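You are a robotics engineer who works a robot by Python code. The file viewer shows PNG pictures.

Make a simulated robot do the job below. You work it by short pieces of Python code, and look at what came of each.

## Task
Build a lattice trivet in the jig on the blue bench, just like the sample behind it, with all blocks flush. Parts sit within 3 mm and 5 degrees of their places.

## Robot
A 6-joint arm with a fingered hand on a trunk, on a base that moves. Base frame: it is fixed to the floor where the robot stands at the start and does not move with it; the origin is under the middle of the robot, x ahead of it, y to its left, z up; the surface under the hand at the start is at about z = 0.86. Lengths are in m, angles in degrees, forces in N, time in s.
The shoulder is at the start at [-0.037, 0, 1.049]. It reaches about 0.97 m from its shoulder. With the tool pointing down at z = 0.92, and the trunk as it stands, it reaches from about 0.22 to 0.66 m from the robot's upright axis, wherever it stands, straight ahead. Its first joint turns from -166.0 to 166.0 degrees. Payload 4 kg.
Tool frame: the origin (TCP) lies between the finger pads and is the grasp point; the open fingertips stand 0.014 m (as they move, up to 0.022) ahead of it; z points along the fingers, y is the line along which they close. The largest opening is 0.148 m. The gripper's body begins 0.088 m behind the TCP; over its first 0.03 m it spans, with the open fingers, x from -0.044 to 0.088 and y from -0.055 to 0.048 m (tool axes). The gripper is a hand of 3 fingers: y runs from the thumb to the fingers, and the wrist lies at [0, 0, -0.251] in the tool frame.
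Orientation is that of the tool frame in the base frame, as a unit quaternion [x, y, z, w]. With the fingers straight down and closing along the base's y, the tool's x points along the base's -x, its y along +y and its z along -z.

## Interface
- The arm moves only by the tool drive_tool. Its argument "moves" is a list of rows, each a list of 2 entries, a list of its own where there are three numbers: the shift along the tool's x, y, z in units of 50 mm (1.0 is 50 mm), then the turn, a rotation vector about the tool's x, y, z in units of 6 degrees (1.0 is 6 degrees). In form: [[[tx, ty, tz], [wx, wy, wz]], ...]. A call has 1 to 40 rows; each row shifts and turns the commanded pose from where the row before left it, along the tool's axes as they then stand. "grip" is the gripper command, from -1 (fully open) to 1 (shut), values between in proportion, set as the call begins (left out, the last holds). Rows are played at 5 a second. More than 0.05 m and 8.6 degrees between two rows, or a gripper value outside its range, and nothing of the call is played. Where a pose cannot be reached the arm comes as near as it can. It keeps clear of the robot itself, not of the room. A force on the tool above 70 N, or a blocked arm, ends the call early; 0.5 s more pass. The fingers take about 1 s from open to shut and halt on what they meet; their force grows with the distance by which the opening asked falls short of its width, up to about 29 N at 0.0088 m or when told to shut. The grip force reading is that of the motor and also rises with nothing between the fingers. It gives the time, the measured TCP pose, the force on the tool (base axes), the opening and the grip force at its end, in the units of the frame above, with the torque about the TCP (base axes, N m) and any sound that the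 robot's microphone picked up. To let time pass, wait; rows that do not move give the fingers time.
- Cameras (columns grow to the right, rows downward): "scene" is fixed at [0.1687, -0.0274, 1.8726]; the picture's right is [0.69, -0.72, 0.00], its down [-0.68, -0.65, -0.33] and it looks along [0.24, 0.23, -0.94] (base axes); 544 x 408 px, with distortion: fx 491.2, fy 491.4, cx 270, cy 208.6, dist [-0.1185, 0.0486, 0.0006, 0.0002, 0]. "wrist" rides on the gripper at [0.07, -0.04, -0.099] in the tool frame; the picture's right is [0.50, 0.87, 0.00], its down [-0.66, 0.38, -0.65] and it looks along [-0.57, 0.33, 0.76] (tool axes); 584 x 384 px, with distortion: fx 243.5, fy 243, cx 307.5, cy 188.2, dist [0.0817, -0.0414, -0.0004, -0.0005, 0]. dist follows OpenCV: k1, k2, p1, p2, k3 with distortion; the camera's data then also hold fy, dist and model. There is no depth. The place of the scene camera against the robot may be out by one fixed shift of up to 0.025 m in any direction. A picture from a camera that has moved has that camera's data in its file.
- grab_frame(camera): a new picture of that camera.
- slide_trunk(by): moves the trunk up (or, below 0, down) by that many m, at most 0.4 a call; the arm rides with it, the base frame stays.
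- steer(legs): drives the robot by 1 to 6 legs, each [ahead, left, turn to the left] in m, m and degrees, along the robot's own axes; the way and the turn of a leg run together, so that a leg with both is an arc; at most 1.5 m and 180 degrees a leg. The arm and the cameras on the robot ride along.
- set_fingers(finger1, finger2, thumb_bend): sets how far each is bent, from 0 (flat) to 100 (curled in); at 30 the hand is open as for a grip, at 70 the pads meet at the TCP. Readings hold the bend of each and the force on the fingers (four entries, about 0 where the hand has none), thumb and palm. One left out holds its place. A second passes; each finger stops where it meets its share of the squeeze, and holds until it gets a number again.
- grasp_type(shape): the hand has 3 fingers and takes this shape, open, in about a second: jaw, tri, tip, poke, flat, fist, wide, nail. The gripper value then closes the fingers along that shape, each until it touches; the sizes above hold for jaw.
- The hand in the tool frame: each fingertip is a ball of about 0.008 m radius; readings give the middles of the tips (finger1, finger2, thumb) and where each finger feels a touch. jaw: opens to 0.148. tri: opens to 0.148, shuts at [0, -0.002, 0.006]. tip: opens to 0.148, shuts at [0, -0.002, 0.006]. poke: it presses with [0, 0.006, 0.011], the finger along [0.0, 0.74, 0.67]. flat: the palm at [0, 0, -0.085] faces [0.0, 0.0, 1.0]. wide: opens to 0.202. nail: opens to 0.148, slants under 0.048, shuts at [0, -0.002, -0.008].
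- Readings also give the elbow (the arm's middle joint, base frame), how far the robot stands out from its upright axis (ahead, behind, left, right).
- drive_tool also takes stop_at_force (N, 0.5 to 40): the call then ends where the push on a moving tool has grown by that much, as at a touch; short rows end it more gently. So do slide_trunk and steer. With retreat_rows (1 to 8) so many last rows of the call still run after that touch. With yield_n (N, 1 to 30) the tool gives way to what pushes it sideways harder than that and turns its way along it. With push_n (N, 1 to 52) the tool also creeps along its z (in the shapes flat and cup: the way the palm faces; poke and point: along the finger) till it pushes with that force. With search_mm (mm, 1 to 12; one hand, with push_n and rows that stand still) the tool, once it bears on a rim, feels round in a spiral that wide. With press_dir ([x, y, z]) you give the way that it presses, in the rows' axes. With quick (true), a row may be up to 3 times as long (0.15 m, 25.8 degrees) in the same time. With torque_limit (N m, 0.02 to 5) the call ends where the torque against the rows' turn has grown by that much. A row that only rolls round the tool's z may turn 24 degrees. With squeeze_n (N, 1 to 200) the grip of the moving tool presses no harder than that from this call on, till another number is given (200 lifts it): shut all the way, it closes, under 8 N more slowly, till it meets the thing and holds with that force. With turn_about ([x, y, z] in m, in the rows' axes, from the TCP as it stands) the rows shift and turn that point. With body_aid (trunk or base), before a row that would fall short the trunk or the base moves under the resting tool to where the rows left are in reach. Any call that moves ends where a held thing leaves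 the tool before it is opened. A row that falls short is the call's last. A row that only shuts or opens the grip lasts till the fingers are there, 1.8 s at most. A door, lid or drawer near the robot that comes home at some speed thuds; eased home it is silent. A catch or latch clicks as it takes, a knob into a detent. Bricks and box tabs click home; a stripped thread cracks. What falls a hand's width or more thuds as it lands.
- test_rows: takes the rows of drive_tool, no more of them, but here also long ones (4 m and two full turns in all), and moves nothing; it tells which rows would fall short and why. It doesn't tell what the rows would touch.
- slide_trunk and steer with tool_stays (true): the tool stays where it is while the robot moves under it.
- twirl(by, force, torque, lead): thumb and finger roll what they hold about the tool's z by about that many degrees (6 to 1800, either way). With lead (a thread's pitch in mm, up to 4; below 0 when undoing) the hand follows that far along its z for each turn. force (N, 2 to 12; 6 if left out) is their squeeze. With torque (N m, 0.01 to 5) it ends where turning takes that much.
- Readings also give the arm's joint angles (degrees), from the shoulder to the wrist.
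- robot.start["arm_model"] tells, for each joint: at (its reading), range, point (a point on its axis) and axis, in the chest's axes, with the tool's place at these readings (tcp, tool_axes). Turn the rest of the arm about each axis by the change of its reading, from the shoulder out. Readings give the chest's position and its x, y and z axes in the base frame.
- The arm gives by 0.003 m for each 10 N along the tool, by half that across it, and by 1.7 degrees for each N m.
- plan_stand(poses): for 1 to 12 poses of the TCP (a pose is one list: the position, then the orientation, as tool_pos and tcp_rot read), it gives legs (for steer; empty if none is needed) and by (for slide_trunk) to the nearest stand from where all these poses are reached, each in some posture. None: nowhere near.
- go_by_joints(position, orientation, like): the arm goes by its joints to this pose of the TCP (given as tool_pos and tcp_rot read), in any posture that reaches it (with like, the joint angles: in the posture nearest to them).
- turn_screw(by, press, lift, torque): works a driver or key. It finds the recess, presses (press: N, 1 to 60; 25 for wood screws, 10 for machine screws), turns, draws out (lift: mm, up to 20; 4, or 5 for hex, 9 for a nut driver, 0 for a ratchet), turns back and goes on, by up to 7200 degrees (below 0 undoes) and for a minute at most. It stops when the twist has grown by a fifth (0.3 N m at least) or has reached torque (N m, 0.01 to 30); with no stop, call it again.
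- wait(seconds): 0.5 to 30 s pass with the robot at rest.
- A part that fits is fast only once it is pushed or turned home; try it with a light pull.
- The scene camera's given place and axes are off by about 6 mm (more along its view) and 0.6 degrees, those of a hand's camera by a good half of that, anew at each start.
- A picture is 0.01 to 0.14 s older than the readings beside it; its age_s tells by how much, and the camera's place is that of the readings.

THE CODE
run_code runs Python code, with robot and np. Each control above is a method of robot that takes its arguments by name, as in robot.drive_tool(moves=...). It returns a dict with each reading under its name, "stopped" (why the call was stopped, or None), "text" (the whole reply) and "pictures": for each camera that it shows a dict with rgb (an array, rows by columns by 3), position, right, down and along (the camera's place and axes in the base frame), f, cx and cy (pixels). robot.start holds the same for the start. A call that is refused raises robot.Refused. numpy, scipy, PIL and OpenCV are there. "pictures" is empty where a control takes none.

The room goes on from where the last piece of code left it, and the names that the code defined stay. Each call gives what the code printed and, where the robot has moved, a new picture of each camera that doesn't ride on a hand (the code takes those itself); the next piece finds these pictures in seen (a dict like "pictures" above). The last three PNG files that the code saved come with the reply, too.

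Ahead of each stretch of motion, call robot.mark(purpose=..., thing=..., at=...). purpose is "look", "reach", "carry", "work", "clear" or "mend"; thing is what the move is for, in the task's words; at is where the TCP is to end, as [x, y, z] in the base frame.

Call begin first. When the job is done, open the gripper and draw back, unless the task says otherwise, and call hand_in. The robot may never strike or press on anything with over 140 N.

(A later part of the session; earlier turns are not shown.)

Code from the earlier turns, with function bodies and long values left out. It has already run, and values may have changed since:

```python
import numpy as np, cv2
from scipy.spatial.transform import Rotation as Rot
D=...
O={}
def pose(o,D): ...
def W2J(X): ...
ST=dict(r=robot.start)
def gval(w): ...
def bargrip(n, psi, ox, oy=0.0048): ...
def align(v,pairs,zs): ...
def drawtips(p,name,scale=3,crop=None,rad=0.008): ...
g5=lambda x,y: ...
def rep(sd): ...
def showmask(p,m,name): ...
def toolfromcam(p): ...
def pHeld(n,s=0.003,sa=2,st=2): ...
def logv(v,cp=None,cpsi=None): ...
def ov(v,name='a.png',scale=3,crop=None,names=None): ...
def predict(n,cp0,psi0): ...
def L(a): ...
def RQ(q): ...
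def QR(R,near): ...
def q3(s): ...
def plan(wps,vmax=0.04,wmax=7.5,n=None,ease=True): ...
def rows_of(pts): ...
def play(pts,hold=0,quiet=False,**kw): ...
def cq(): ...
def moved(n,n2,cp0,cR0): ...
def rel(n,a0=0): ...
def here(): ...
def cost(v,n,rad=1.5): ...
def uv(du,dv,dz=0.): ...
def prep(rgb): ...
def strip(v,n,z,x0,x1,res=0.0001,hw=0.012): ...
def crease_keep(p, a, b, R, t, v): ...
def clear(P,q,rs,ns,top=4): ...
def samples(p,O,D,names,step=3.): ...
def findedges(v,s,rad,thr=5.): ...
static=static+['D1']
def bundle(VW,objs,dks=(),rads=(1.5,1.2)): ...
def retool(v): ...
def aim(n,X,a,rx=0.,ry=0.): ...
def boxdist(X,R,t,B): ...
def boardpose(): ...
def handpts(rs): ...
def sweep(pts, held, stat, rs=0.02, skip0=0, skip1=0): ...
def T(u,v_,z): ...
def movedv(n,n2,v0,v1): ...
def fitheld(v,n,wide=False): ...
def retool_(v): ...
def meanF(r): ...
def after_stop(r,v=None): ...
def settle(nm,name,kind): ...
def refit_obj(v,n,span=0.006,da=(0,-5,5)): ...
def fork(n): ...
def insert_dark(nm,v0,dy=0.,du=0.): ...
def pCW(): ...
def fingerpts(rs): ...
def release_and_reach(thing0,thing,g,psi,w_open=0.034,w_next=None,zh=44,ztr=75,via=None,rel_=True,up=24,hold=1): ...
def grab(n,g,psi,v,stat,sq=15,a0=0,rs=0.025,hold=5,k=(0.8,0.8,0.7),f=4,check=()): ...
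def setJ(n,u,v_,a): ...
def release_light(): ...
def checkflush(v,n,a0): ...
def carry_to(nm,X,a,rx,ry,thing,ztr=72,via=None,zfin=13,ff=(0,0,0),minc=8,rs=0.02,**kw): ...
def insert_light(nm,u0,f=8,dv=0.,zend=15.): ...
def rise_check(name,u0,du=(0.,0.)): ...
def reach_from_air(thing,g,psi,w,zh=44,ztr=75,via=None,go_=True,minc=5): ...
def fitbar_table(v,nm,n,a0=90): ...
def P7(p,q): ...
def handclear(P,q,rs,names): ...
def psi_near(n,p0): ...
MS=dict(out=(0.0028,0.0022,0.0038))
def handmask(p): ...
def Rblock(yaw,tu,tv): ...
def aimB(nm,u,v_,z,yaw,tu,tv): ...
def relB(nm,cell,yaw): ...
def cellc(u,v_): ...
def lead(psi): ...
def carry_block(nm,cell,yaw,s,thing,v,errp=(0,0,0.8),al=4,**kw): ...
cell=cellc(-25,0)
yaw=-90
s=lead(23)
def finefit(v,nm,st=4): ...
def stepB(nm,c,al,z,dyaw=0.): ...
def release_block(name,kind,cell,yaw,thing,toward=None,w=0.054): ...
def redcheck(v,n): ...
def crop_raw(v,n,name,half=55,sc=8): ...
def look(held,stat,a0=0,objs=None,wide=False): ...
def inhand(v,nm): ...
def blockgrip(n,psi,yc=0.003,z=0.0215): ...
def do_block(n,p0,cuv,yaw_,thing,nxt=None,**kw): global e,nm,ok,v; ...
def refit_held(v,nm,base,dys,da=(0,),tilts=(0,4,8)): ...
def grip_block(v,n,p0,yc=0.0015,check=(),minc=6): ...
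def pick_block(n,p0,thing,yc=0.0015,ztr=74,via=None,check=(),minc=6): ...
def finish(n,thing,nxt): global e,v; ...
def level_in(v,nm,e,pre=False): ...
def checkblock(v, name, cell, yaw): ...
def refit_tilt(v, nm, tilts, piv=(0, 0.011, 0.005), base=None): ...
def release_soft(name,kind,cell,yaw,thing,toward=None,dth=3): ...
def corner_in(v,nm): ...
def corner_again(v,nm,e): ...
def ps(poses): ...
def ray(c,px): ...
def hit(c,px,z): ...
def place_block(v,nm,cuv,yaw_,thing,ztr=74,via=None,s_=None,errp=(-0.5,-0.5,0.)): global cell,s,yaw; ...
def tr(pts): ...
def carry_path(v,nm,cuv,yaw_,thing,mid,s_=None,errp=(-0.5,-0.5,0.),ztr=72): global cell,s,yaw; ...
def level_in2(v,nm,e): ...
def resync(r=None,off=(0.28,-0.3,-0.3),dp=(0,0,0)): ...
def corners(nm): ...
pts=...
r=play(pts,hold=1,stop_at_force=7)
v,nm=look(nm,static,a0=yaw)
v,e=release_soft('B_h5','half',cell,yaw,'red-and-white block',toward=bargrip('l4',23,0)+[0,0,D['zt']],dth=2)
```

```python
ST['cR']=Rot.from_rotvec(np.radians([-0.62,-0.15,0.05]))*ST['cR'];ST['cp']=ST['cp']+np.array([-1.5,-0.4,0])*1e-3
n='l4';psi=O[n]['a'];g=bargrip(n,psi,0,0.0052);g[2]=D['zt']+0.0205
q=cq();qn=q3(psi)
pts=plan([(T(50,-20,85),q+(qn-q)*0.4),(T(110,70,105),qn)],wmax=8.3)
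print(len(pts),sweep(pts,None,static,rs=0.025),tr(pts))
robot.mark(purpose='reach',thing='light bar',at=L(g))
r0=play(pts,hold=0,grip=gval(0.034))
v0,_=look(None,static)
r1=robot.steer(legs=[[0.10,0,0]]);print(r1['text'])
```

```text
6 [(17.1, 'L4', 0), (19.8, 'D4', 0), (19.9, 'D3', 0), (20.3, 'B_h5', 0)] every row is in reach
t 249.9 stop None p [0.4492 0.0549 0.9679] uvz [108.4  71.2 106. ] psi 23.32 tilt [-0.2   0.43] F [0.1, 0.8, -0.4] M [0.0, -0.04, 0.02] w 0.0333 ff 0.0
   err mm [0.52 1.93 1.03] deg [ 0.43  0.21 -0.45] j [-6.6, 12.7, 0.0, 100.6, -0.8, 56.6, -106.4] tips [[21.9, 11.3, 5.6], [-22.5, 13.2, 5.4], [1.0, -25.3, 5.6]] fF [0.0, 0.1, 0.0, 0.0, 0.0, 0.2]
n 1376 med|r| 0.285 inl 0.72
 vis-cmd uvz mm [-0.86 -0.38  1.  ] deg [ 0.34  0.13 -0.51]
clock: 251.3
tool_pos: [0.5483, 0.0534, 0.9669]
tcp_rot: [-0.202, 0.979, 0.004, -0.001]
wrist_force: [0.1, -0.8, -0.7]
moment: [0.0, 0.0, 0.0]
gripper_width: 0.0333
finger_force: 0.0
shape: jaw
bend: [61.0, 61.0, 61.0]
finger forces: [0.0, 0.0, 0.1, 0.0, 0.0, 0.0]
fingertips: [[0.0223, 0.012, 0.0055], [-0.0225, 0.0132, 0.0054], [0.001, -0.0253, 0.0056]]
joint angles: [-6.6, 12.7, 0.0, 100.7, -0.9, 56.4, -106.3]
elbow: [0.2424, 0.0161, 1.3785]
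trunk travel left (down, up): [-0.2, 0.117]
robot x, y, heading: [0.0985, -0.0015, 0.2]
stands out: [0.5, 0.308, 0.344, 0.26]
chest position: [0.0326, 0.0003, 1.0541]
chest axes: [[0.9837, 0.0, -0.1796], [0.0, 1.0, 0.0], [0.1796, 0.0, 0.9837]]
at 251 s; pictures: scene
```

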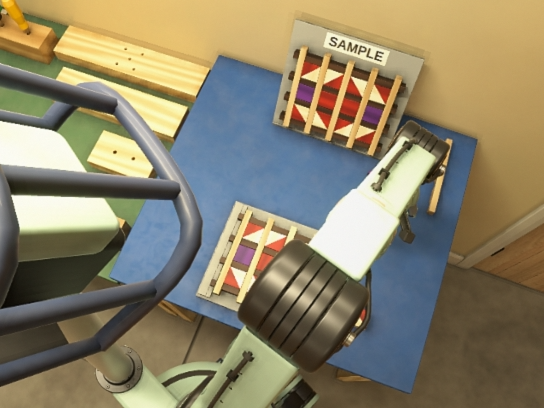

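```python
ST['cp']=ST['cp']+np.array([0.0997,-0.0008,-0.0003]);ST['r']=r1
print(Rot.from_quat(r0['tcp_rot']).as_quat(),r1['tcp_rot'],np.degrees((Rot.from_quat(r1['tcp_rot'])*Rot.from_quat(r0['tcp_rot']).inv()).as_rotvec()))
v,_=look(None,static,objs=['l4','h7','p2']);ov(v,'a.png',2)
print(np.round((W2J(v['tv'])-W2J(r1['tool_pos']))*1e3,2),np.round((W2J(v0['tv'])-W2J(r0['tool_pos']))*1e3,2))
print(handclear(g,psi,0.025,[m for m in static if m!='l4']))
r=reach_from_air('light bar',g,psi,0.034,zh=44,ztr=90,go_=False)
```

```text
[-0.20207458  0.97936145  0.00400148 -0.00100037] [-0.202, 0.979, 0.004, -0.001] [0. 0. 0.]
n 798 med|r| 0.333 inl 0.72
 vis-cmd uvz mm [-1.33 -0.98  0.84] deg [ 0.4   0.08 -0.53]
l4 uvz 263.84 328.46 0.00 yaw 90.91 rx 0 ry 0
h7 uvz 185.89 375.81 0.00 yaw -115.31 rx 0 ry 0
p2 uvz 134.18 274.42 0.00 yaw -45.77 rx 0 ry 0
[-0.17 -1.39  0.51] [ 0.71 -1.61 -0.03]
[(32.7, 'h7'), (74.1, 'p2'), (79.1, 'board')]
8 [(13.5, 'l4', 7), (42.8, 'h7', 7), (58.8, 'p2', 3), (74.0, 'board', 5)]
NOT MOVED every row is in reach
fingertips at the last pose, as now bent (base frame): [[0.718, 0.019, 0.877], [0.758, 0.038, 0.877], [0.752, -0.006, 0.877]]
at 251 s; pictures: scene, a.png
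```

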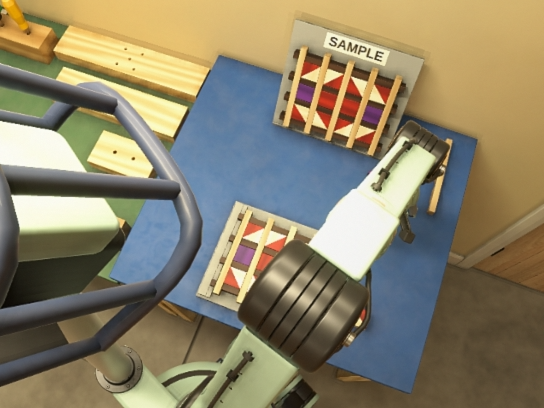

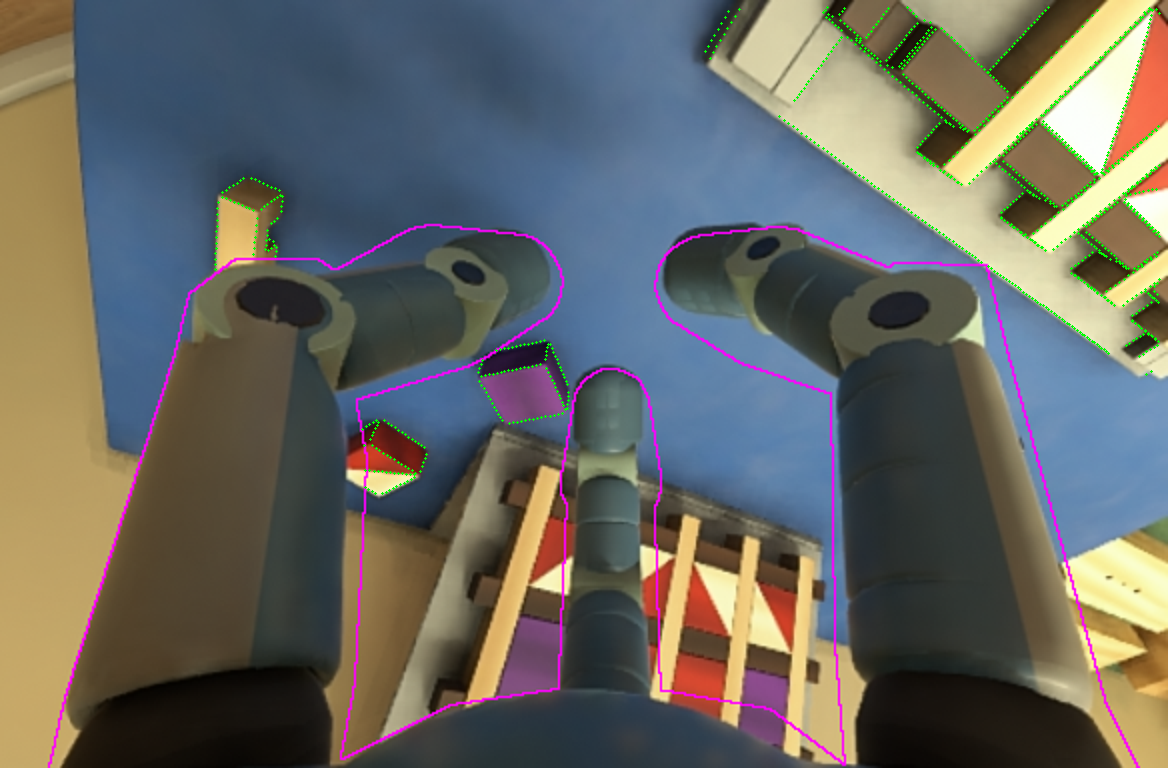

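```python
MS['on']=False
psi=O['l4']['a'];g=bargrip('l4',psi,0,0.0052);g[2]=D['zt']+0.0205
r=reach_from_air('light bar',g,psi,0.034,zh=44,ztr=100)
if r:
    v,_=look(None,static,objs=['l4','h7']);ov(v,'b.png',2)
    if np.abs(v['err']).max()<0.006:
        g=bargrip('l4',psi,0,0.0052);g[2]=D['zt']+0.0205
        v,nm=grab('l4',g,psi,v,static,sq=9,a0=90,k=(0.8,0.85,0.7))
        ov(v,'a.png',2)
```

```text
8 [(13.5, 'l4', 7), (42.7, 'h7', 7), (67.5, 'p2', 3), (76.4, 'board', 5)]
t 253.3 stop None p [0.7452 0.0178 0.9047] uvz [257.5 329.6  42.8] psi 23.32 tilt [-0.2   0.43] F [0.4, 0.2, -0.2] M [0.01, 0.01, 0.03] w 0.0333 ff 0.0
   err mm [ 0.71  1.49 -1.17] deg [ 0.43  0.21 -0.44] j [-1.3, 48.7, 0.0, 46.0, 0.2, 75.2, -112.1] tips [[22.3, 12.0, 5.5], [-22.5, 13.2, 5.4], [1.0, -25.3, 5.6]] fF [0.0, 0.1, 0.1, 0.0, 0.1, 0.0]
n 444 med|r| 0.114 inl 0.97
 vis-cmd uvz mm [ 0.51 -1.65  0.  ] deg [ 0.41  0.23 -0.5 ]
l4 uvz 263.85 328.01 0.00 yaw 90.93 rx 0 ry 0
h7 uvz 185.89 375.81 0.00 yaw -115.33 rx 0 ry 0
clear [(3.3, 'l4', 1), (32.8, 'h7', 1), (74.1, 'p2', 0)]
t 254.7 stop None p [0.7445 0.0179 0.8824] uvz [257.2 329.   20.5] psi 23.32 tilt [-0.09  0.45] F [0.3, 1.0, 0.0] M [0.05, 0.04, 0.01] w 0.0333 ff 0.0
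   err mm [-0.65  0.83  0.03] deg [ 0.45  0.09 -0.44] j [-1.4, 49.5, 0.0, 48.2, 0.2, 72.1, -112.0] tips [[22.3, 12.0, 5.5], [-22.5, 13.2, 5.4], [1.0, -25.3, 5.6]] fF [0.1, 0.1, 0.1, 0.1, 0.0, 0.1]
t 256.4 stop None p [0.7446 0.0178 0.8824] uvz [257.3 329.1  20.5] psi 23.32 tilt [-0.09  0.45] F [-1.5, 0.0, -0.5] M [0.0, -0.01, -0.02] w 0.0154 ff 8.8
   err mm [-0.55  0.73  0.03] deg [ 0.45  0.09 -0.44] j [-1.4, 49.5, 0.0, 48.2, 0.2, 72.1, -112.0] tips [[8.0, 5.8, 2.9], [-5.3, 6.1, 4.3], [0.7, -18.0, 5.7]] fF [6.0, 7.9, 0.0, 0.1, 9.3, 0.1]
['mean force: [0.02, -0.05, 0.25]', 'touch: [[0.0053, 0.0032, 0.0041], [-0.0026, 0.0017, 0.0041], [0.0004, -0.0126, 0.0048]]']
n 214 med|r| 0.171 inl 0.9
 vis-cmd uvz mm [-0.12 -2.25 -0.06] deg [ 0.43  0.18 -0.32]
 cost 0.056 l4h_84 uvz 262.36 328.20 0.40 yaw 1.03 rx 4.37 ry -0.39
 in hand [-1.1 -4.5 20. ]
at 256 s; pictures: scene, b.png, a.png
```

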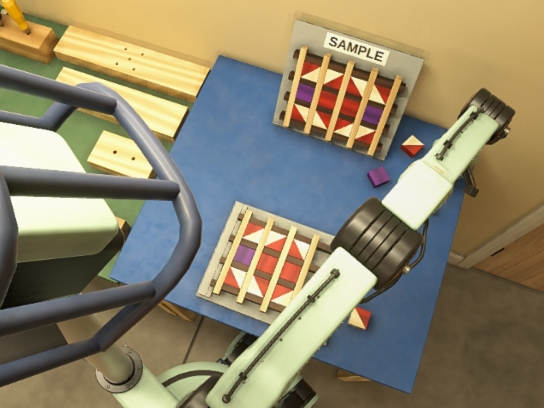

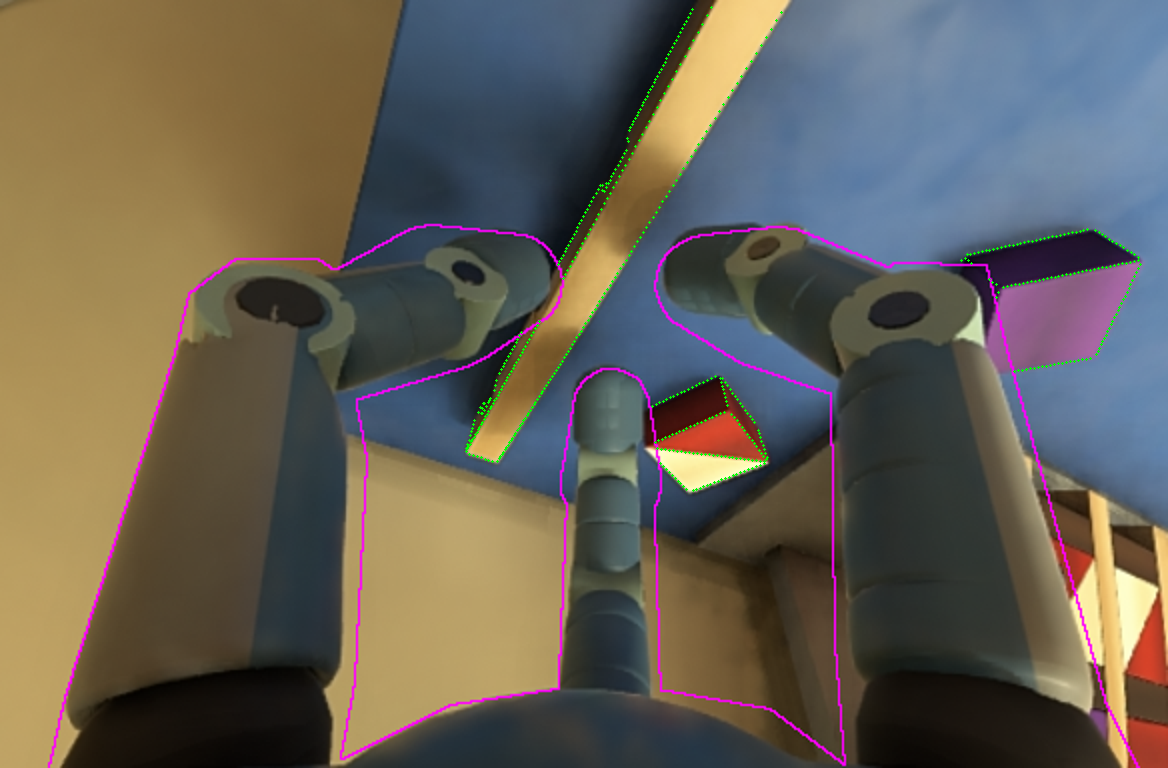

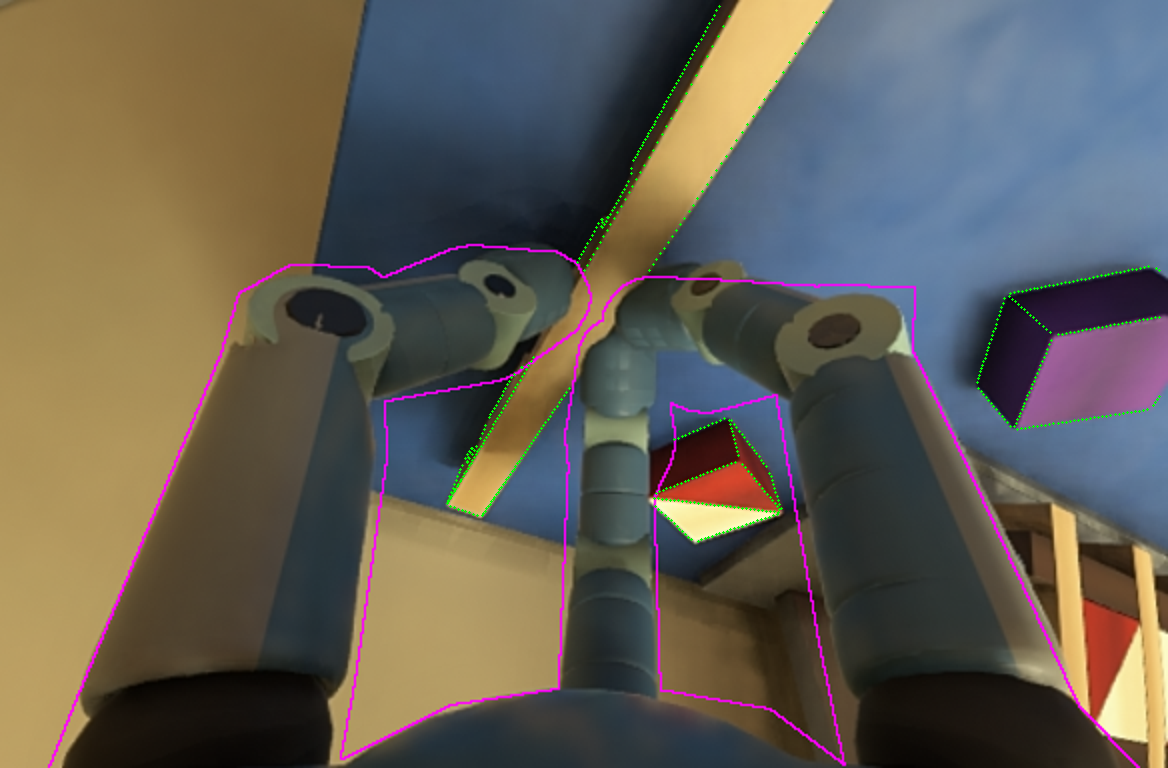

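```python
r=carry_to(nm,T(100.15,0,37),O['jig']['a']+90.03,0.8,0,'light bar',ztr=76,ff=(1.0,-1.2,0.9))
if r:
    v,nm=look(nm,static,a0=90)
    ov(v,'a.png',2)
```

```text
13 [(15.6, 'D1', 11), (15.6, 'D2', 11), (15.6, 'D3', 11), (15.6, 'D4', 11)] [23.8  0.   0. ] [22.7 -3.4 -1. ]
t 259.7 stop None p [0.3778 0.0409 0.9249] uvz [93.6 -0.  63. ] psi 22.51 tilt [ 0.94 -2.97] F [-0.1, -0.2, -0.2] M [0.0, -0.02, 0.02] w 0.0152 ff 8.8
   err mm [-0.92  1.95  5.34] deg [ 0.48  0.07 -0.23] j [-10.8, -5.4, 0.0, 136.0, -8.0, 39.1, -95.7] tips [[7.1, 6.2, 2.7], [-5.3, 6.1, 4.3], [0.7, -18.0, 5.7]] fF [6.5, 8.3, 0.0, 0.1, 9.3, 0.1]
n 1479 med|r| 0.37 inl 0.71
 vis-cmd uvz mm [-2.76 -0.73  5.35] deg [ 0.33 -0.13 -0.37]
 cost 0.056 l4h_85 uvz 98.66 0.58 43.58 yaw 0.0 rx 0.78 ry -0.68
 in hand [-1.3 -4.5 19.8]
at 260 s; pictures: scene, a.png
```

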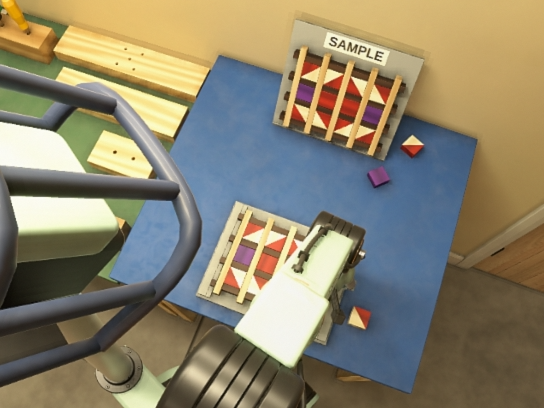

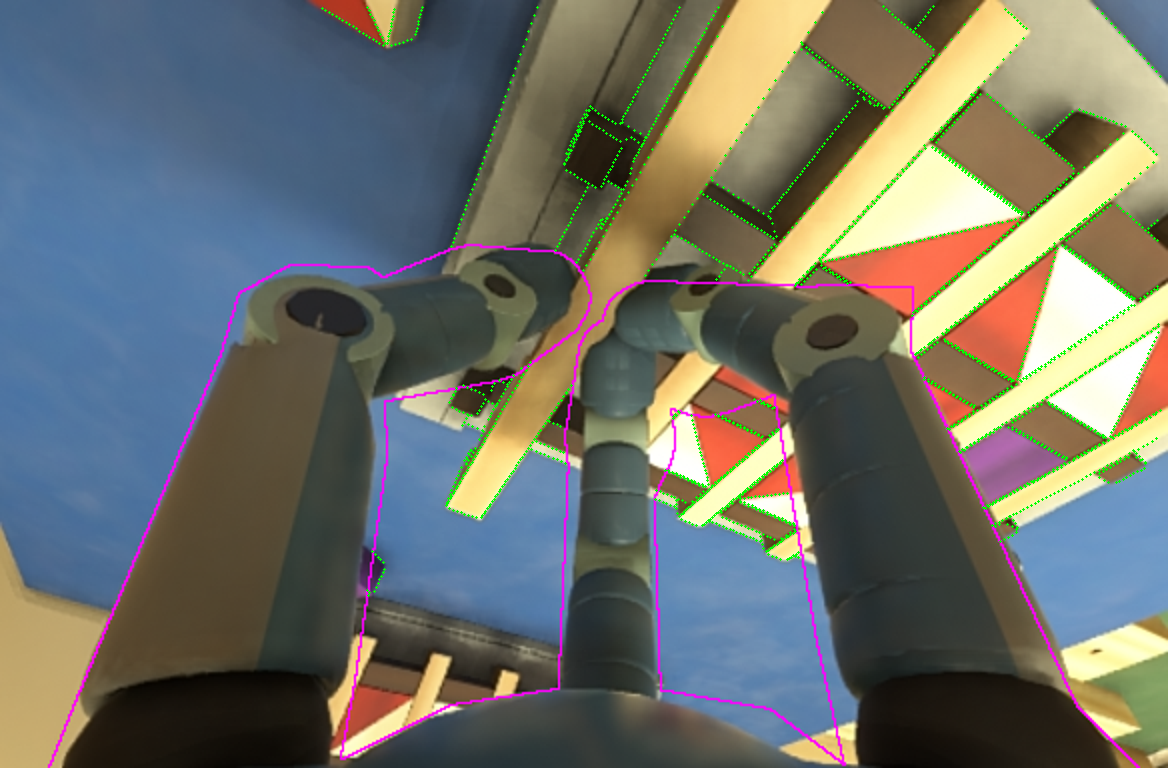

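```python
pts=[aim(nm,T(100.15+du,0.3,z),O['jig']['a']+90.03,rx=0.8,ry=-0.3) for du,z in((-0.9,39.5),(-0.7,34.5),(-0.7,29.5),(-0.7,27.5))]
r=play(pts,hold=1,stop_at_force=6)
if r['stopped']: resync()
v,nm=look(nm,static,a0=90)
```

```text
t 261.0 stop None p [0.3782 0.0407 0.9067] uvz [93.9  0.3 44.8] psi 22.53 tilt [ 0.65 -3.26] F [-0.1, 0.7, -0.7] M [-0.02, -0.02, -0.04] w 0.0147 ff 9.0
   err mm [-0.65  2.56  3.21] deg [ 0.31  0.   -0.27] j [-10.8, -2.7, 0.0, 136.7, -9.0, 36.1, -94.6] tips [[7.1, 6.2, 2.7], [-5.3, 6.1, 4.3], [0.7, -18.0, 5.7]] fF [6.3, 8.7, 0.1, 0.0, 9.5, 0.1]
n 1512 med|r| 0.372 inl 0.69
 vis-cmd uvz mm [-2.71  0.2   3.49] deg [ 0.15 -0.13 -0.39]
 cost 0.059 l4h_86 uvz 99.78 0.95 25.43 yaw -0.15 rx 0.29 ry 0.49
 in hand [-1.1 -4.7 20. ]
at 261 s; pictures: scene
```

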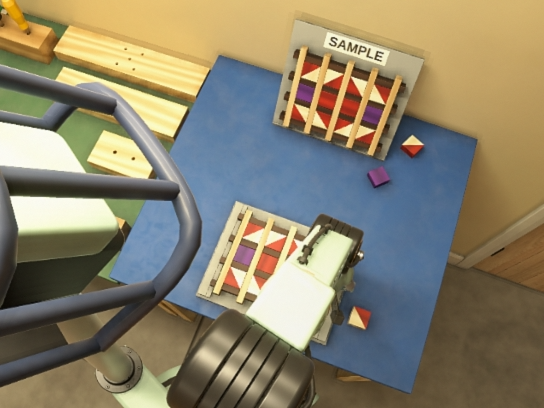

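```python
pts=[aim(nm,T(100.1,0.3,z),O['jig']['a']+90.0,rx=0.5,ry=0.2) for z in(23.8,21.6,19.5,17.6)]
r=play(pts,hold=1,stop_at_force=7)
if r['stopped']: resync()
v,nm=look(nm,static,a0=90);print(r['bend'])
ov(v,'a.png',2)
```

```text
t 262.3 stop None p [0.3776 0.0404 0.8984] uvz [94.  -0.4 36.5] psi 22.52 tilt [ 0.78 -2.77] F [-0.3, 0.6, -0.4] M [0.0, 0.02, 0.02] w 0.0147 ff 8.8
   err mm [-0.72  2.9   2.74] deg [ 0.5   0.05 -0.41] j [-10.2, -1.6, 0.0, 137.4, -8.3, 34.2, -95.6] tips [[7.1, 6.2, 2.7], [-5.3, 6.1, 4.3], [0.7, -18.0, 5.7]] fF [6.4, 8.7, 0.0, 0.0, 9.4, 0.0]
n 1553 med|r| 0.379 inl 0.7
 vis-cmd uvz mm [-2.81 -0.08  2.36] deg [ 0.35  0.02 -0.59]
 cost 0.09 l4h_87 uvz 99.91 0.06 16.36 yaw -0.16 rx 0.72 ry 0.11
 in hand [-1.2 -4.7 20.1]
[70.0, 71.0, 65.0]
at 262 s; pictures: scene, a.png
```

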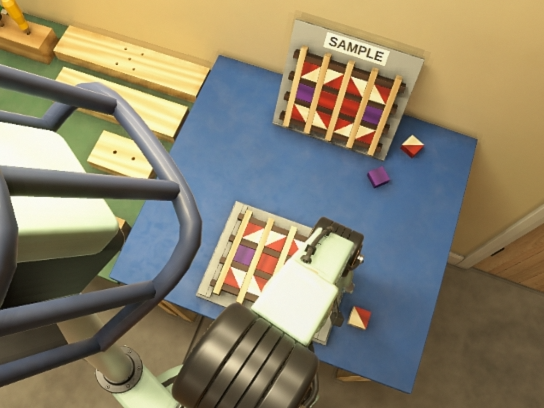

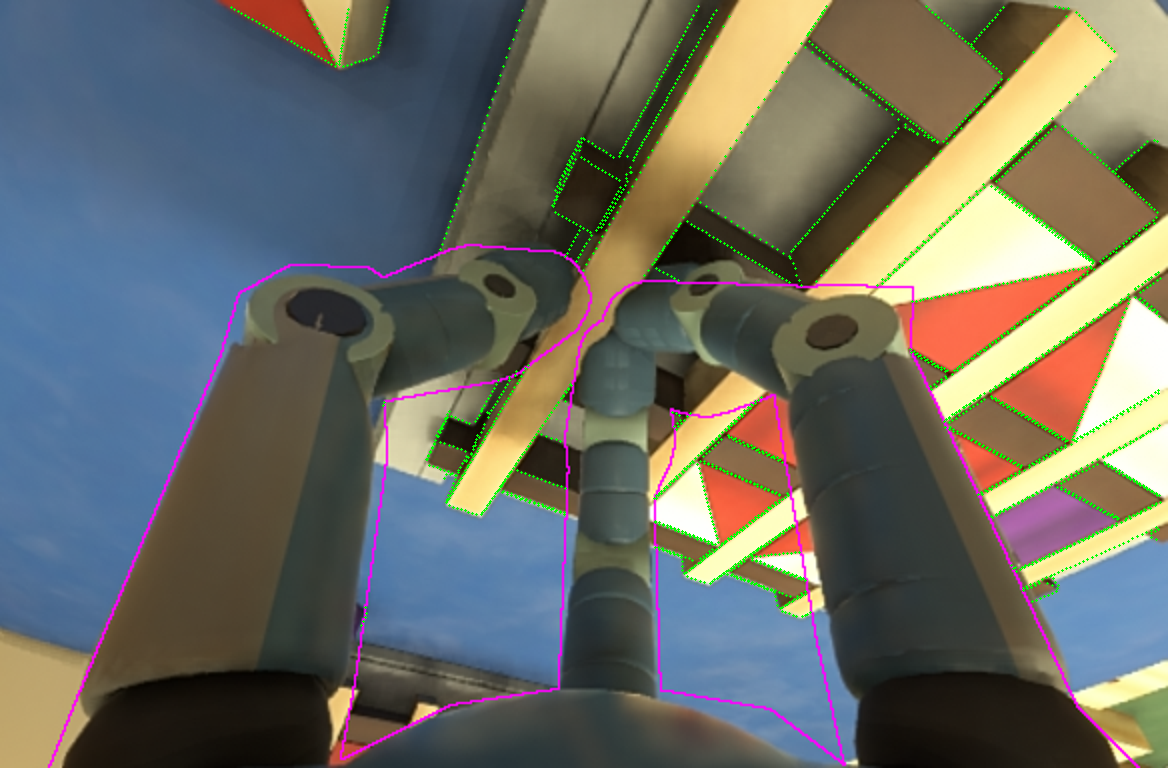

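```python
ST['cR']=Rot.from_rotvec(np.radians([0.15,0.33,0.]))*ST['cR'];ST['cp']=ST['cp']+np.array([-0.5,2.0,3.2])*1e-3
h=here()
robot.mark(purpose='clear',thing='light bar',at=L(h[0]+[0,0,0.025]))
r=robot.set_fingers(finger1=68.5,finger2=68.5,thumb_bend=58); ST['r']=r
print('\n'.join(r['text'].split('\n')[1:13]))
if np.linalg.norm(r['wrist_force'])<4.5:
    v=rise_check('L5',100,du=(0.001,0.002))
    ov(v,'a.png',2)
    for n in ['h7','p2','h8']:
        rel(n)
        for k in range(4):
            psi=(O[n]['a']+90*k+200)%360-200;g=blockgrip(n,psi,0.0015)
            print('   ',n,'psi %.0f'%psi,handclear(g,psi,0.035,[m for m in static if m!=n]),tr([(T(150,150,80),q3((psi+23)/2)),(g+[0,0,0.035],q3(psi)),(g,q3(psi))])[:90])
```

```text
tool_pos: [0.3776, 0.0406, 0.8987]
tcp_rot: [-0.195, 0.98, -0.025, 0.002]
wrist_force: [-0.2, 0.7, 0.6]
mean force: [0.14, 0.49, 0.96]
moment: [0.01, 0.02, -0.01]
gripper_width: 0.0259
finger_force: 1.0
shape: fingers
bend: [69.0, 70.0, 57.0]
finger forces: [0.4, 0.7, 0.0, 0.0, 0.1, 0.1]
fingertips: [[0.0105, 0.0057, 0.0028], [-0.0071, 0.0059, 0.0038], [0.0002, -0.0327, 0.0066]]
touch: [[0.0138, 0.0055, 0.0057], [-0.0069, -0.0006, 0.0061], -]
t 264.6 stop stopped in row 2: the held thing left the tool; the commanded pose is now the measured one p [0.3779 0.0417 0.9031] uvz [92.9  0.4 41.2] psi 22.52 tilt [ 0.67 -2.79] F [0.1, 0.3, 0.5] M [0.03, 0.0, 0.01] w 0.0248 ff 0.0
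   err mm [ -2.15   2.34 -19.76] deg [ 0.33 -0.16 -0.42] j [-10.4, -2.6, 0.0, 137.2, -8.1, 35.3, -95.6] tips [[8.9, 5.7, 5.2], [-9.7, 6.8, 5.1], [0.2, -32.7, 6.6]] fF [0.0, 0.0, 0.0, 0.0, 0.1, 0.0]
clock: 264.6
tool_pos: [0.3779, 0.0417, 0.9031]
tcp_rot: [-0.195, 0.98, -0.025, 0.001]
wrist_force: [0.1, 0.3, 0.5]
moment: [0.03, 0.0, 0.01]
gripper_width: 0.0248
finger_force: 0.0
shape: fingers
bend: [69.0, 68.0, 57.0]
finger forces: [0.0, 0.0, 0.0, 0.0, 0.1, 0.0]
fingertips: [[0.0089, 0.0057, 0.0052], [-0.0097, 0.0068, 0.0051], [0.0002, -0.0327, 0.0066]]
joint angles: [-10.4, -2.6, 0.0, 137.2, -8.1, 35.3, -95.6]
elbow: [0.1497, 0.004, 1.4132]
joints allow a turn about the tool's z of: [260.0, -70.0]
trunk travel left (down, up): [-0.2, 0.117]
robot x, y, heading: [0.099, -0.0015, 0.2]
stands out: [0.332, 0.308, 0.344, 0.26]
chest position: [0.0329, 0.0005, 1.0541]
chest axes: [[0.9838, -0.0001, -0.1793], [0.0001, 1.0, -0.0001], [0.1793, 0.0001, 0.9838]]
stopped in row 2: the held thing left the tool; the commanded pose is now the measured one
n 1906 med|r| 0.384 inl 0.7
 vis-cmd uvz mm [ -2.82  -2.11 -19.33] deg [ 0.17 -0.24 -0.52]
cost 0.047 L5 tmp uvz 100.26 0.48 11.38 yaw -0.1 rx -0.19 ry -0.23
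h7 uvz 185.89 375.81 0.00 yaw -115.33 rx 0 ry 0
    h7 psi -182 [(-5.1, 'board'), (53.9, 'p2'), (209.9, 'jig')] every row is in reach
    h7 psi -92 [(-23.7, 'board'), (40.9, 'p2'), (208.5, 'jig')] every row is in reach
    h7 psi -2 [(-2.6, 'board'), (46.2, 'p2'), (202.2, 'jig')] every row is in reach
    h7 psi 88 [(-13.2, 'board'), (65.6, 'p2'), (228.1, 'jig')] every row is in reach
p2 uvz 134.18 274.42 0.00 yaw -45.77 rx 0 ry 0
    p2 psi -113 [(-9.5, 'board'), (57.2, 'h7'), (123.0, 'jig')] every row is in reach
    p2 psi -23 [(11.4, 'board'), (45.8, 'h7'), (118.7, 'L5')] every row is in reach
    p2 psi 67 [(12.3, 'board'), (46.1, 'h7'), (111.2, 'jig')] every row is in reach
    p2 psi 157 [(-4.2, 'board'), (60.4, 'h7'), (111.2, 'jig')] would fall short: row 2, 3 (row 2: joint 6 at its end (1 is at the shoulder); short by 0.1
h8 uvz 186.08 -35.58 0.00 yaw 0.15 rx 0 ry 0
    h8 psi -67 [(8.2, 'jig'), (19.8, 'D3'), (30.2, 'L5')] every row is in reach
    h8 psi 23 [(22.0, 'jig'), (36.7, 'D4'), (38.1, 'D2')] every row is in reach
    h8 psi 113 [(8.2, 'jig'), (21.5, 'D4'), (28.3, 'D3')] would fall short: row 2, 3 (row 2: joint 6 at its end (1 is at the shoulder); short by 0.1
    h8 psi -157 [(2.5, 'jig'), (13.4, 'D3'), (23.3, 'L5')] every row is in reach
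at 265 s; pictures: scene, a.png
```

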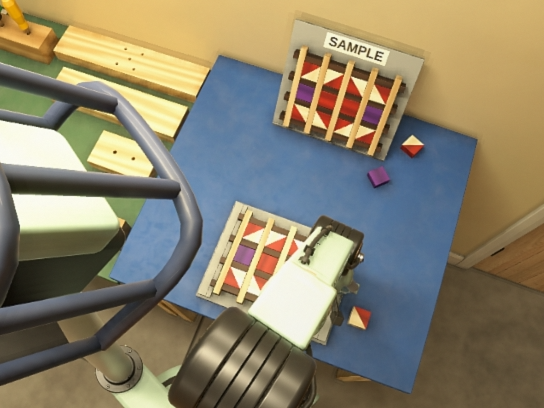

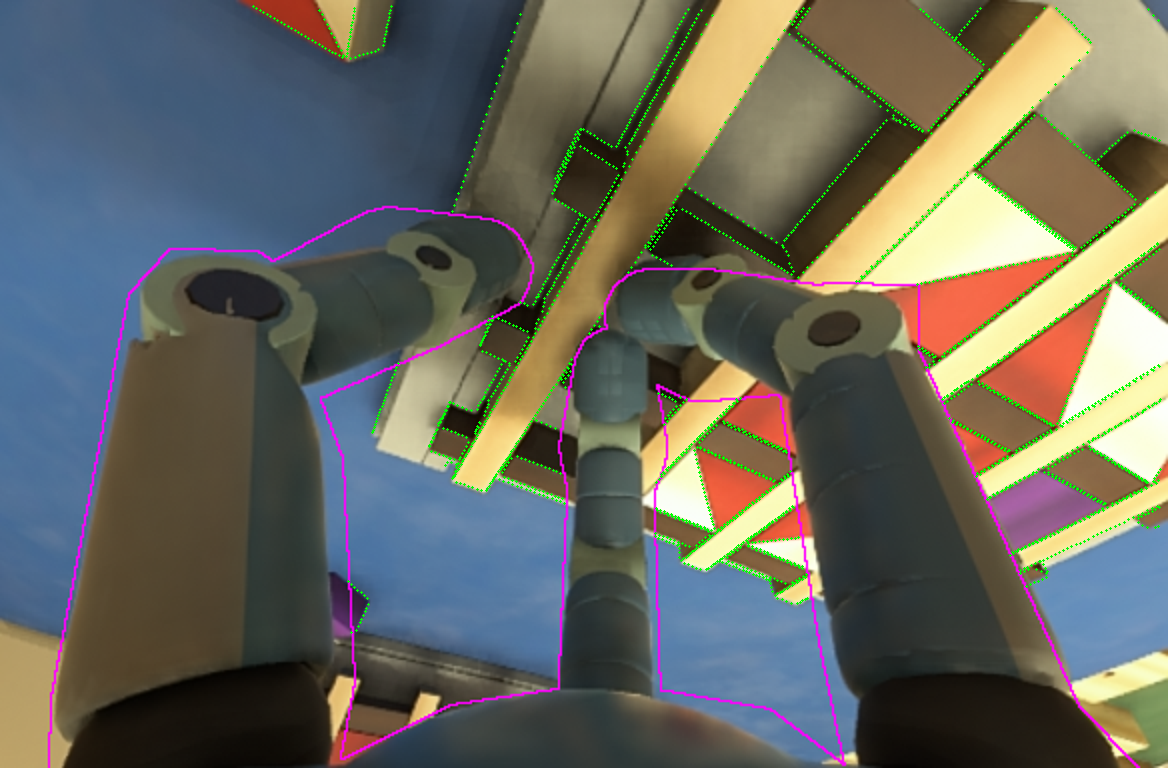

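```python
resync(off=(0,0,0));setJ('L5',100.2,0.2,90)
h=here();q=cq()
r=play([(h[0]+uv(0,0,0.008),q),(h[0]+uv(0.004,-0.001,0.020),q*[1,0.6,0.6])],hold=0)
def corner_in(v,nm):
    z0=O[nm]['dz']*1e3
    zb=0.8 if z0<36.5 else 0.      # after a low hover the arm tends to stay high
    pts=([stepB(nm,-1.3,4,35.5)] if z0>36.5 else [])+[stepB(nm,-1.1,4,32.9-zb),stepB(nm,-0.5,4,32.3-zb),stepB(nm,0.3,4,32.0-zb)]
    r=play(pts,hold=1,stop_at_force=5)
    if r['stopped']: resync()
    v,nm=look(nm,static,a0=yaw);finefit(v,nm);e=relB(nm,cell,yaw)
    zc=e[2]-0.313*(e[4:]*s).sum();print('corner z',round(zc,2),'Fz',r['wrist_force'][2])
    if r['stopped'] or cost(v,nm,1.2)>0.22 or abs(e[3])>1.6 or (e[:2]*s).min()<-1.3 or (e[:2]*s).max()>1.3 or (zc>30.3 and (e[:2]*s).max()>0.4) or (e[4:]*s).min()<2.2:
        print('HALT corner');return v,nm,False
    return level_in(v,nm,e)
def level_in(v,nm,e,pre=False):
    ze=max(25.0,31.6-(inhand(v,nm)[2]-14.0));z0=min(30.3,e[2]-1.2);zs=np.linspace(max(z0,ze+0.9),ze,4);print('zend',round(ze,1))
    pts=[stepB(nm,0.2,3.2,zs[0]),stepB(nm,0.1,2.2,zs[1]),stepB(nm,0.0,1.2,zs[2]),stepB(nm,0.0,0.4,zs[3])]
    if pre or (e[:2]*s).min()<-0.4: pts=[aimB(nm,cell[0]+0.3*s[0],cell[1]+0.3*s[1],e[2]-0.1,yaw,e[4],e[5])]+pts
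    r=play(pts,hold=1,stop_at_force=5)
    if r['stopped']: resync()
    v,nm=look(nm,static,a0=yaw);finefit(v,nm);e=relB(nm,cell,yaw)
    ok=cost(v,nm,1.2)<0.2 and e[2]+np.abs(e[4:]).sum()*0.313<29.6 and np.abs(e[4:]).max()<3.5 and np.abs(e[:2]).max()<1.6
    if not ok: print('HALT level')
    return v,nm,ok
print(do_block('h8',23,(75,50),0,'red-and-white block',nxt='p2',ztr=70))
```

```text
t 265.5 stop None p [0.3782 0.037  0.9228] uvz [97.4 -1.1 60.9] psi 22.49 tilt [ 0.45 -1.66] F [1.4, -0.1, 0.4] M [0.02, -0.03, 0.0] w 0.0243 ff 0.1
   err mm [-0.33 -0.63 -0.3 ] deg [ 0.01 -0.04 -0.02] j [-8.7, -5.1, 0.0, 136.0, -5.2, 39.0, -99.9] tips [[11.5, 6.3, 6.6], [-9.6, 5.3, 5.7], [0.0, -31.5, 6.2]] fF [0.0, 0.0, 0.1, 0.0, 0.0, 0.0]
5 [(14.2, 'h8', 4), (15.0, 'D2', 0), (15.3, 'D3', 0), (17.7, 'L5', 0)]
t 267.0 stop None p [ 0.3811 -0.061   0.906 ] uvz [188.8 -36.5  44.1] psi 22.96 tilt [0. 0.] F [-0.7, -1.1, 0.8] M [0.01, -0.03, 0.03] w 0.0536 ff 0.0
   err mm [-0.4  -1.49  0.13] deg [ 0.    0.   -0.04] j [11.7, -2.0, 0.0, 135.8, 3.3, 36.1, -127.2] tips [[30.0, 16.2, 5.9], [-29.9, 18.2, 5.8], [-0.4, -35.6, 6.5]] fF [0.0, 0.0, 0.0, 0.0, 0.0, 0.0]
n 1060 med|r| 0.203 inl 0.83
 vis-cmd uvz mm [ 0.87 -2.89  0.28] deg [-0.16 -0.08 -0.03]
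h8 uvz 185.69 -35.46 0.00 yaw 0.09 rx 0 ry 0
hand clear [(21.7, 'jig'), (36.3, 'D4'), (37.8, 'D2')]
colour at +,+ [176.  71.  49.]  at -,- [249. 232. 162.] OK
clear [(4.4, 'h8', 1), (21.7, 'jig', 1), (36.3, 'D4', 0)]
t 268.4 stop None p [ 0.3809 -0.0579  0.8835] uvz [185.9 -35.5  21.6] psi 22.96 tilt [ 0.02 -0.11] F [-0.4, -0.2, 0.4] M [-0.01, 0.0, -0.02] w 0.0536 ff 0.0
   err mm [-1.95  0.06  1.3 ] deg [-0.11 -0.02  0.02] j [10.9, 1.1, 0.0, 137.2, 3.4, 31.6, -126.6] tips [[30.0, 16.2, 5.9], [-29.9, 18.2, 5.8], [-0.4, -35.6, 6.5]] fF [0.1, 0.0, 0.1, 0.0, 0.0, 0.0]
t 270.1 stop None p [ 0.3809 -0.0579  0.8836] uvz [185.9 -35.5  21.7] psi 22.96 tilt [ 0.14 -0.09] F [-0.5, -0.1, -0.9] M [0.0, -0.01, -0.02] w 0.035 ff 8.1
   err mm [-1.95  0.06  1.4 ] deg [-0.09 -0.14  0.02] j [10.9, 1.1, 0.0, 137.2, 3.4, 31.6, -126.6] tips [[22.0, 10.3, 4.8], [-22.0, 10.5, 5.0], [0.2, -20.3, 4.0]] fF [6.5, 6.8, 0.0, 0.0, 1.7, 0.0]
['mean force: [0.18, 0.05, -0.04]', 'touch: [[0.0186, 0.0111, 0.007], [-0.017, 0.0105, 0.005], [0.0002, -0.0135, 0.0046]]']
n 956 med|r| 0.207 inl 0.83
 vis-cmd uvz mm [-1.25 -3.94  0.98] deg [-0.23 -0.12  0.02]
 cost 0.044 h8h_88 uvz 181.53 -37.24 0.86 yaw 0.81 rx 0.65 ry -3.64
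 in hand [-0.4  4.  20.4]
[0.04, 0.04, 0.04, 0.04, 0.04]
cost 0.04 [-0.4  3.9 20.4]
h8h_88 uvz 181.59 -37.27 0.92 yaw 0.79 rx 0.65 ry -3.77
(np.float64(75.2), np.float64(50.07202144093996)) [ 1. -1.] 22.14589448547298
7 [(14.2, 'L5', 5), (14.3, 'D2', 5), (16.9, 'L4', 5), (17.7, 'D1', 5)] [22.9  0.   0. ] [22.3  8.5 -0.1]
t 272.2 stop None p [0.4178 0.071  0.922 ] uvz [81.4 48.5 60.1] psi 22.31 tilt [0.08 8.51] F [-0.1, 0.3, 0.6] M [0.01, 0.04, 0.0] w 0.0351 ff 8.3
   err mm [-1.51 -1.44  1.94] deg [ 0.08  0.01 -0.2 ] j [-5.8, 0.3, 0.0, 129.4, 11.8, 39.6, -115.5] tips [[22.0, 10.3, 4.8], [-22.0, 10.5, 5.0], [0.2, -20.3, 4.0]] fF [7.9, 8.2, 0.1, 0.0, 0.6, 0.0]
n 1296 med|r| 0.366 inl 0.71
 vis-cmd uvz mm [ 0.94 -2.76  1.01] deg [ 0.11 -0.1  -0.35]
 cost 0.061 h8h_89 uvz 74.74 49.21 39.91 yaw -1.19 rx 5.05 ry 4.83
 in hand [-0.2  4.2 20.1]
cost 0.061 h8h_89 du -0.46 dv -0.85 z 39.91 yaw -1.43 tu 4.66 tv -5.14
t 273.3 stop None p [0.4202 0.0704 0.9136] uvz [82.9 50.5 51.7] psi 23.98 tilt [-0.73  7.33] F [0.4, 1.4, 0.8] M [0.03, 0.0, -0.03] w 0.0357 ff 8.2
   err mm [-0.24 -2.01  1.4 ] deg [ 0.03 -0.08  0.16] j [-6.6, 2.0, 0.0, 128.7, 9.8, 39.3, -114.7] tips [[22.0, 10.3, 4.8], [-22.4, 10.1, 4.9], [0.2, -20.3, 4.0]] fF [6.3, 6.2, 0.0, 0.0, 2.0, 0.1]
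n 1280 med|r| 0.365 inl 0.69
 vis-cmd uvz mm [ 0.83 -1.73  0.83] deg [ 0.04 -0.23 -0.2 ]
 cost 0.071 h8h_90 uvz 75.93 50.74 31.64 yaw -0.19 rx 3.93 ry 3.2
 in hand [-0.2  3.6 20.1]
cost 0.071 h8h_90 du 0.73 dv 0.67 z 31.63 yaw -0.30 tu 3.17 tv -3.93
corner z 29.41 Fz 0.8
zend 25.5
t 274.8 stop None p [0.4201 0.0721 0.9067] uvz [81.3 51.1 44.8] psi 23.62 tilt [-3.04  3.34] F [0.8, 0.3, 0.5] M [0.02, -0.02, 0.0] w 0.0356 ff 7.8
   err mm [-0.17 -2.03  0.52] deg [-0.04  0.08 -0.12] j [-9.5, 4.2, 0.0, 126.8, 3.1, 41.5, -106.7] tips [[22.0, 10.3, 4.8], [-22.4, 10.1, 4.9], [0.2, -20.3, 4.0]] fF [7.4, 7.6, 0.0, 0.1, 2.0, 0.1]
n 1317 med|r| 0.354 inl 0.72
 vis-cmd uvz mm [ 0.99 -2.02  0.35] deg [-0.11  0.04 -0.27]
 cost 0.054 h8h_91 uvz 74.86 50.04 24.46 yaw 0.17 rx 0.47 ry 0.83
 in hand [-0.6  4.1 20.5]
cost 0.055 h8h_91 du -0.28 dv -0.10 z 24.54 yaw 0.15 tu 0.72 tv -0.38
t 276.9 stop None p [0.4242 0.0736 0.9276] uvz [81.5 55.5 65.7] psi 23.65 tilt [-1.11  1.41] F [-0.2, 0.4, -0.3] M [0.01, -0.01, -0.02] w 0.0552 ff 0.1
   err mm [-0.03 -1.11  1.42] deg [ 0.05 -0.07 -0.15] j [-11.2, 1.6, 0.0, 125.9, -0.6, 43.5, -102.2] tips [[30.8, 16.9, 6.6], [-30.9, 16.9, 5.3], [0.3, -35.1, 6.4]] fF [0.0, 0.0, 0.0, 0.0, 0.0, 0.0]
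n 1421 med|r| 0.335 inl 0.71
 vis-cmd uvz mm [ 1.1  -1.56  1.04] deg [ 0.03 -0.06 -0.24]
[0.08, 0.21, 0.21, 0.46, 0.47] tmp du -0.29 dv -0.10 z 10.53 yaw -0.09 tu 0.00 tv 0.00
colour at +,+ [201.  79.  53.]  at -,- [255. 254. 195.] OK
True
at 277 s; pictures: scene, b.png, a.png, c.png
```

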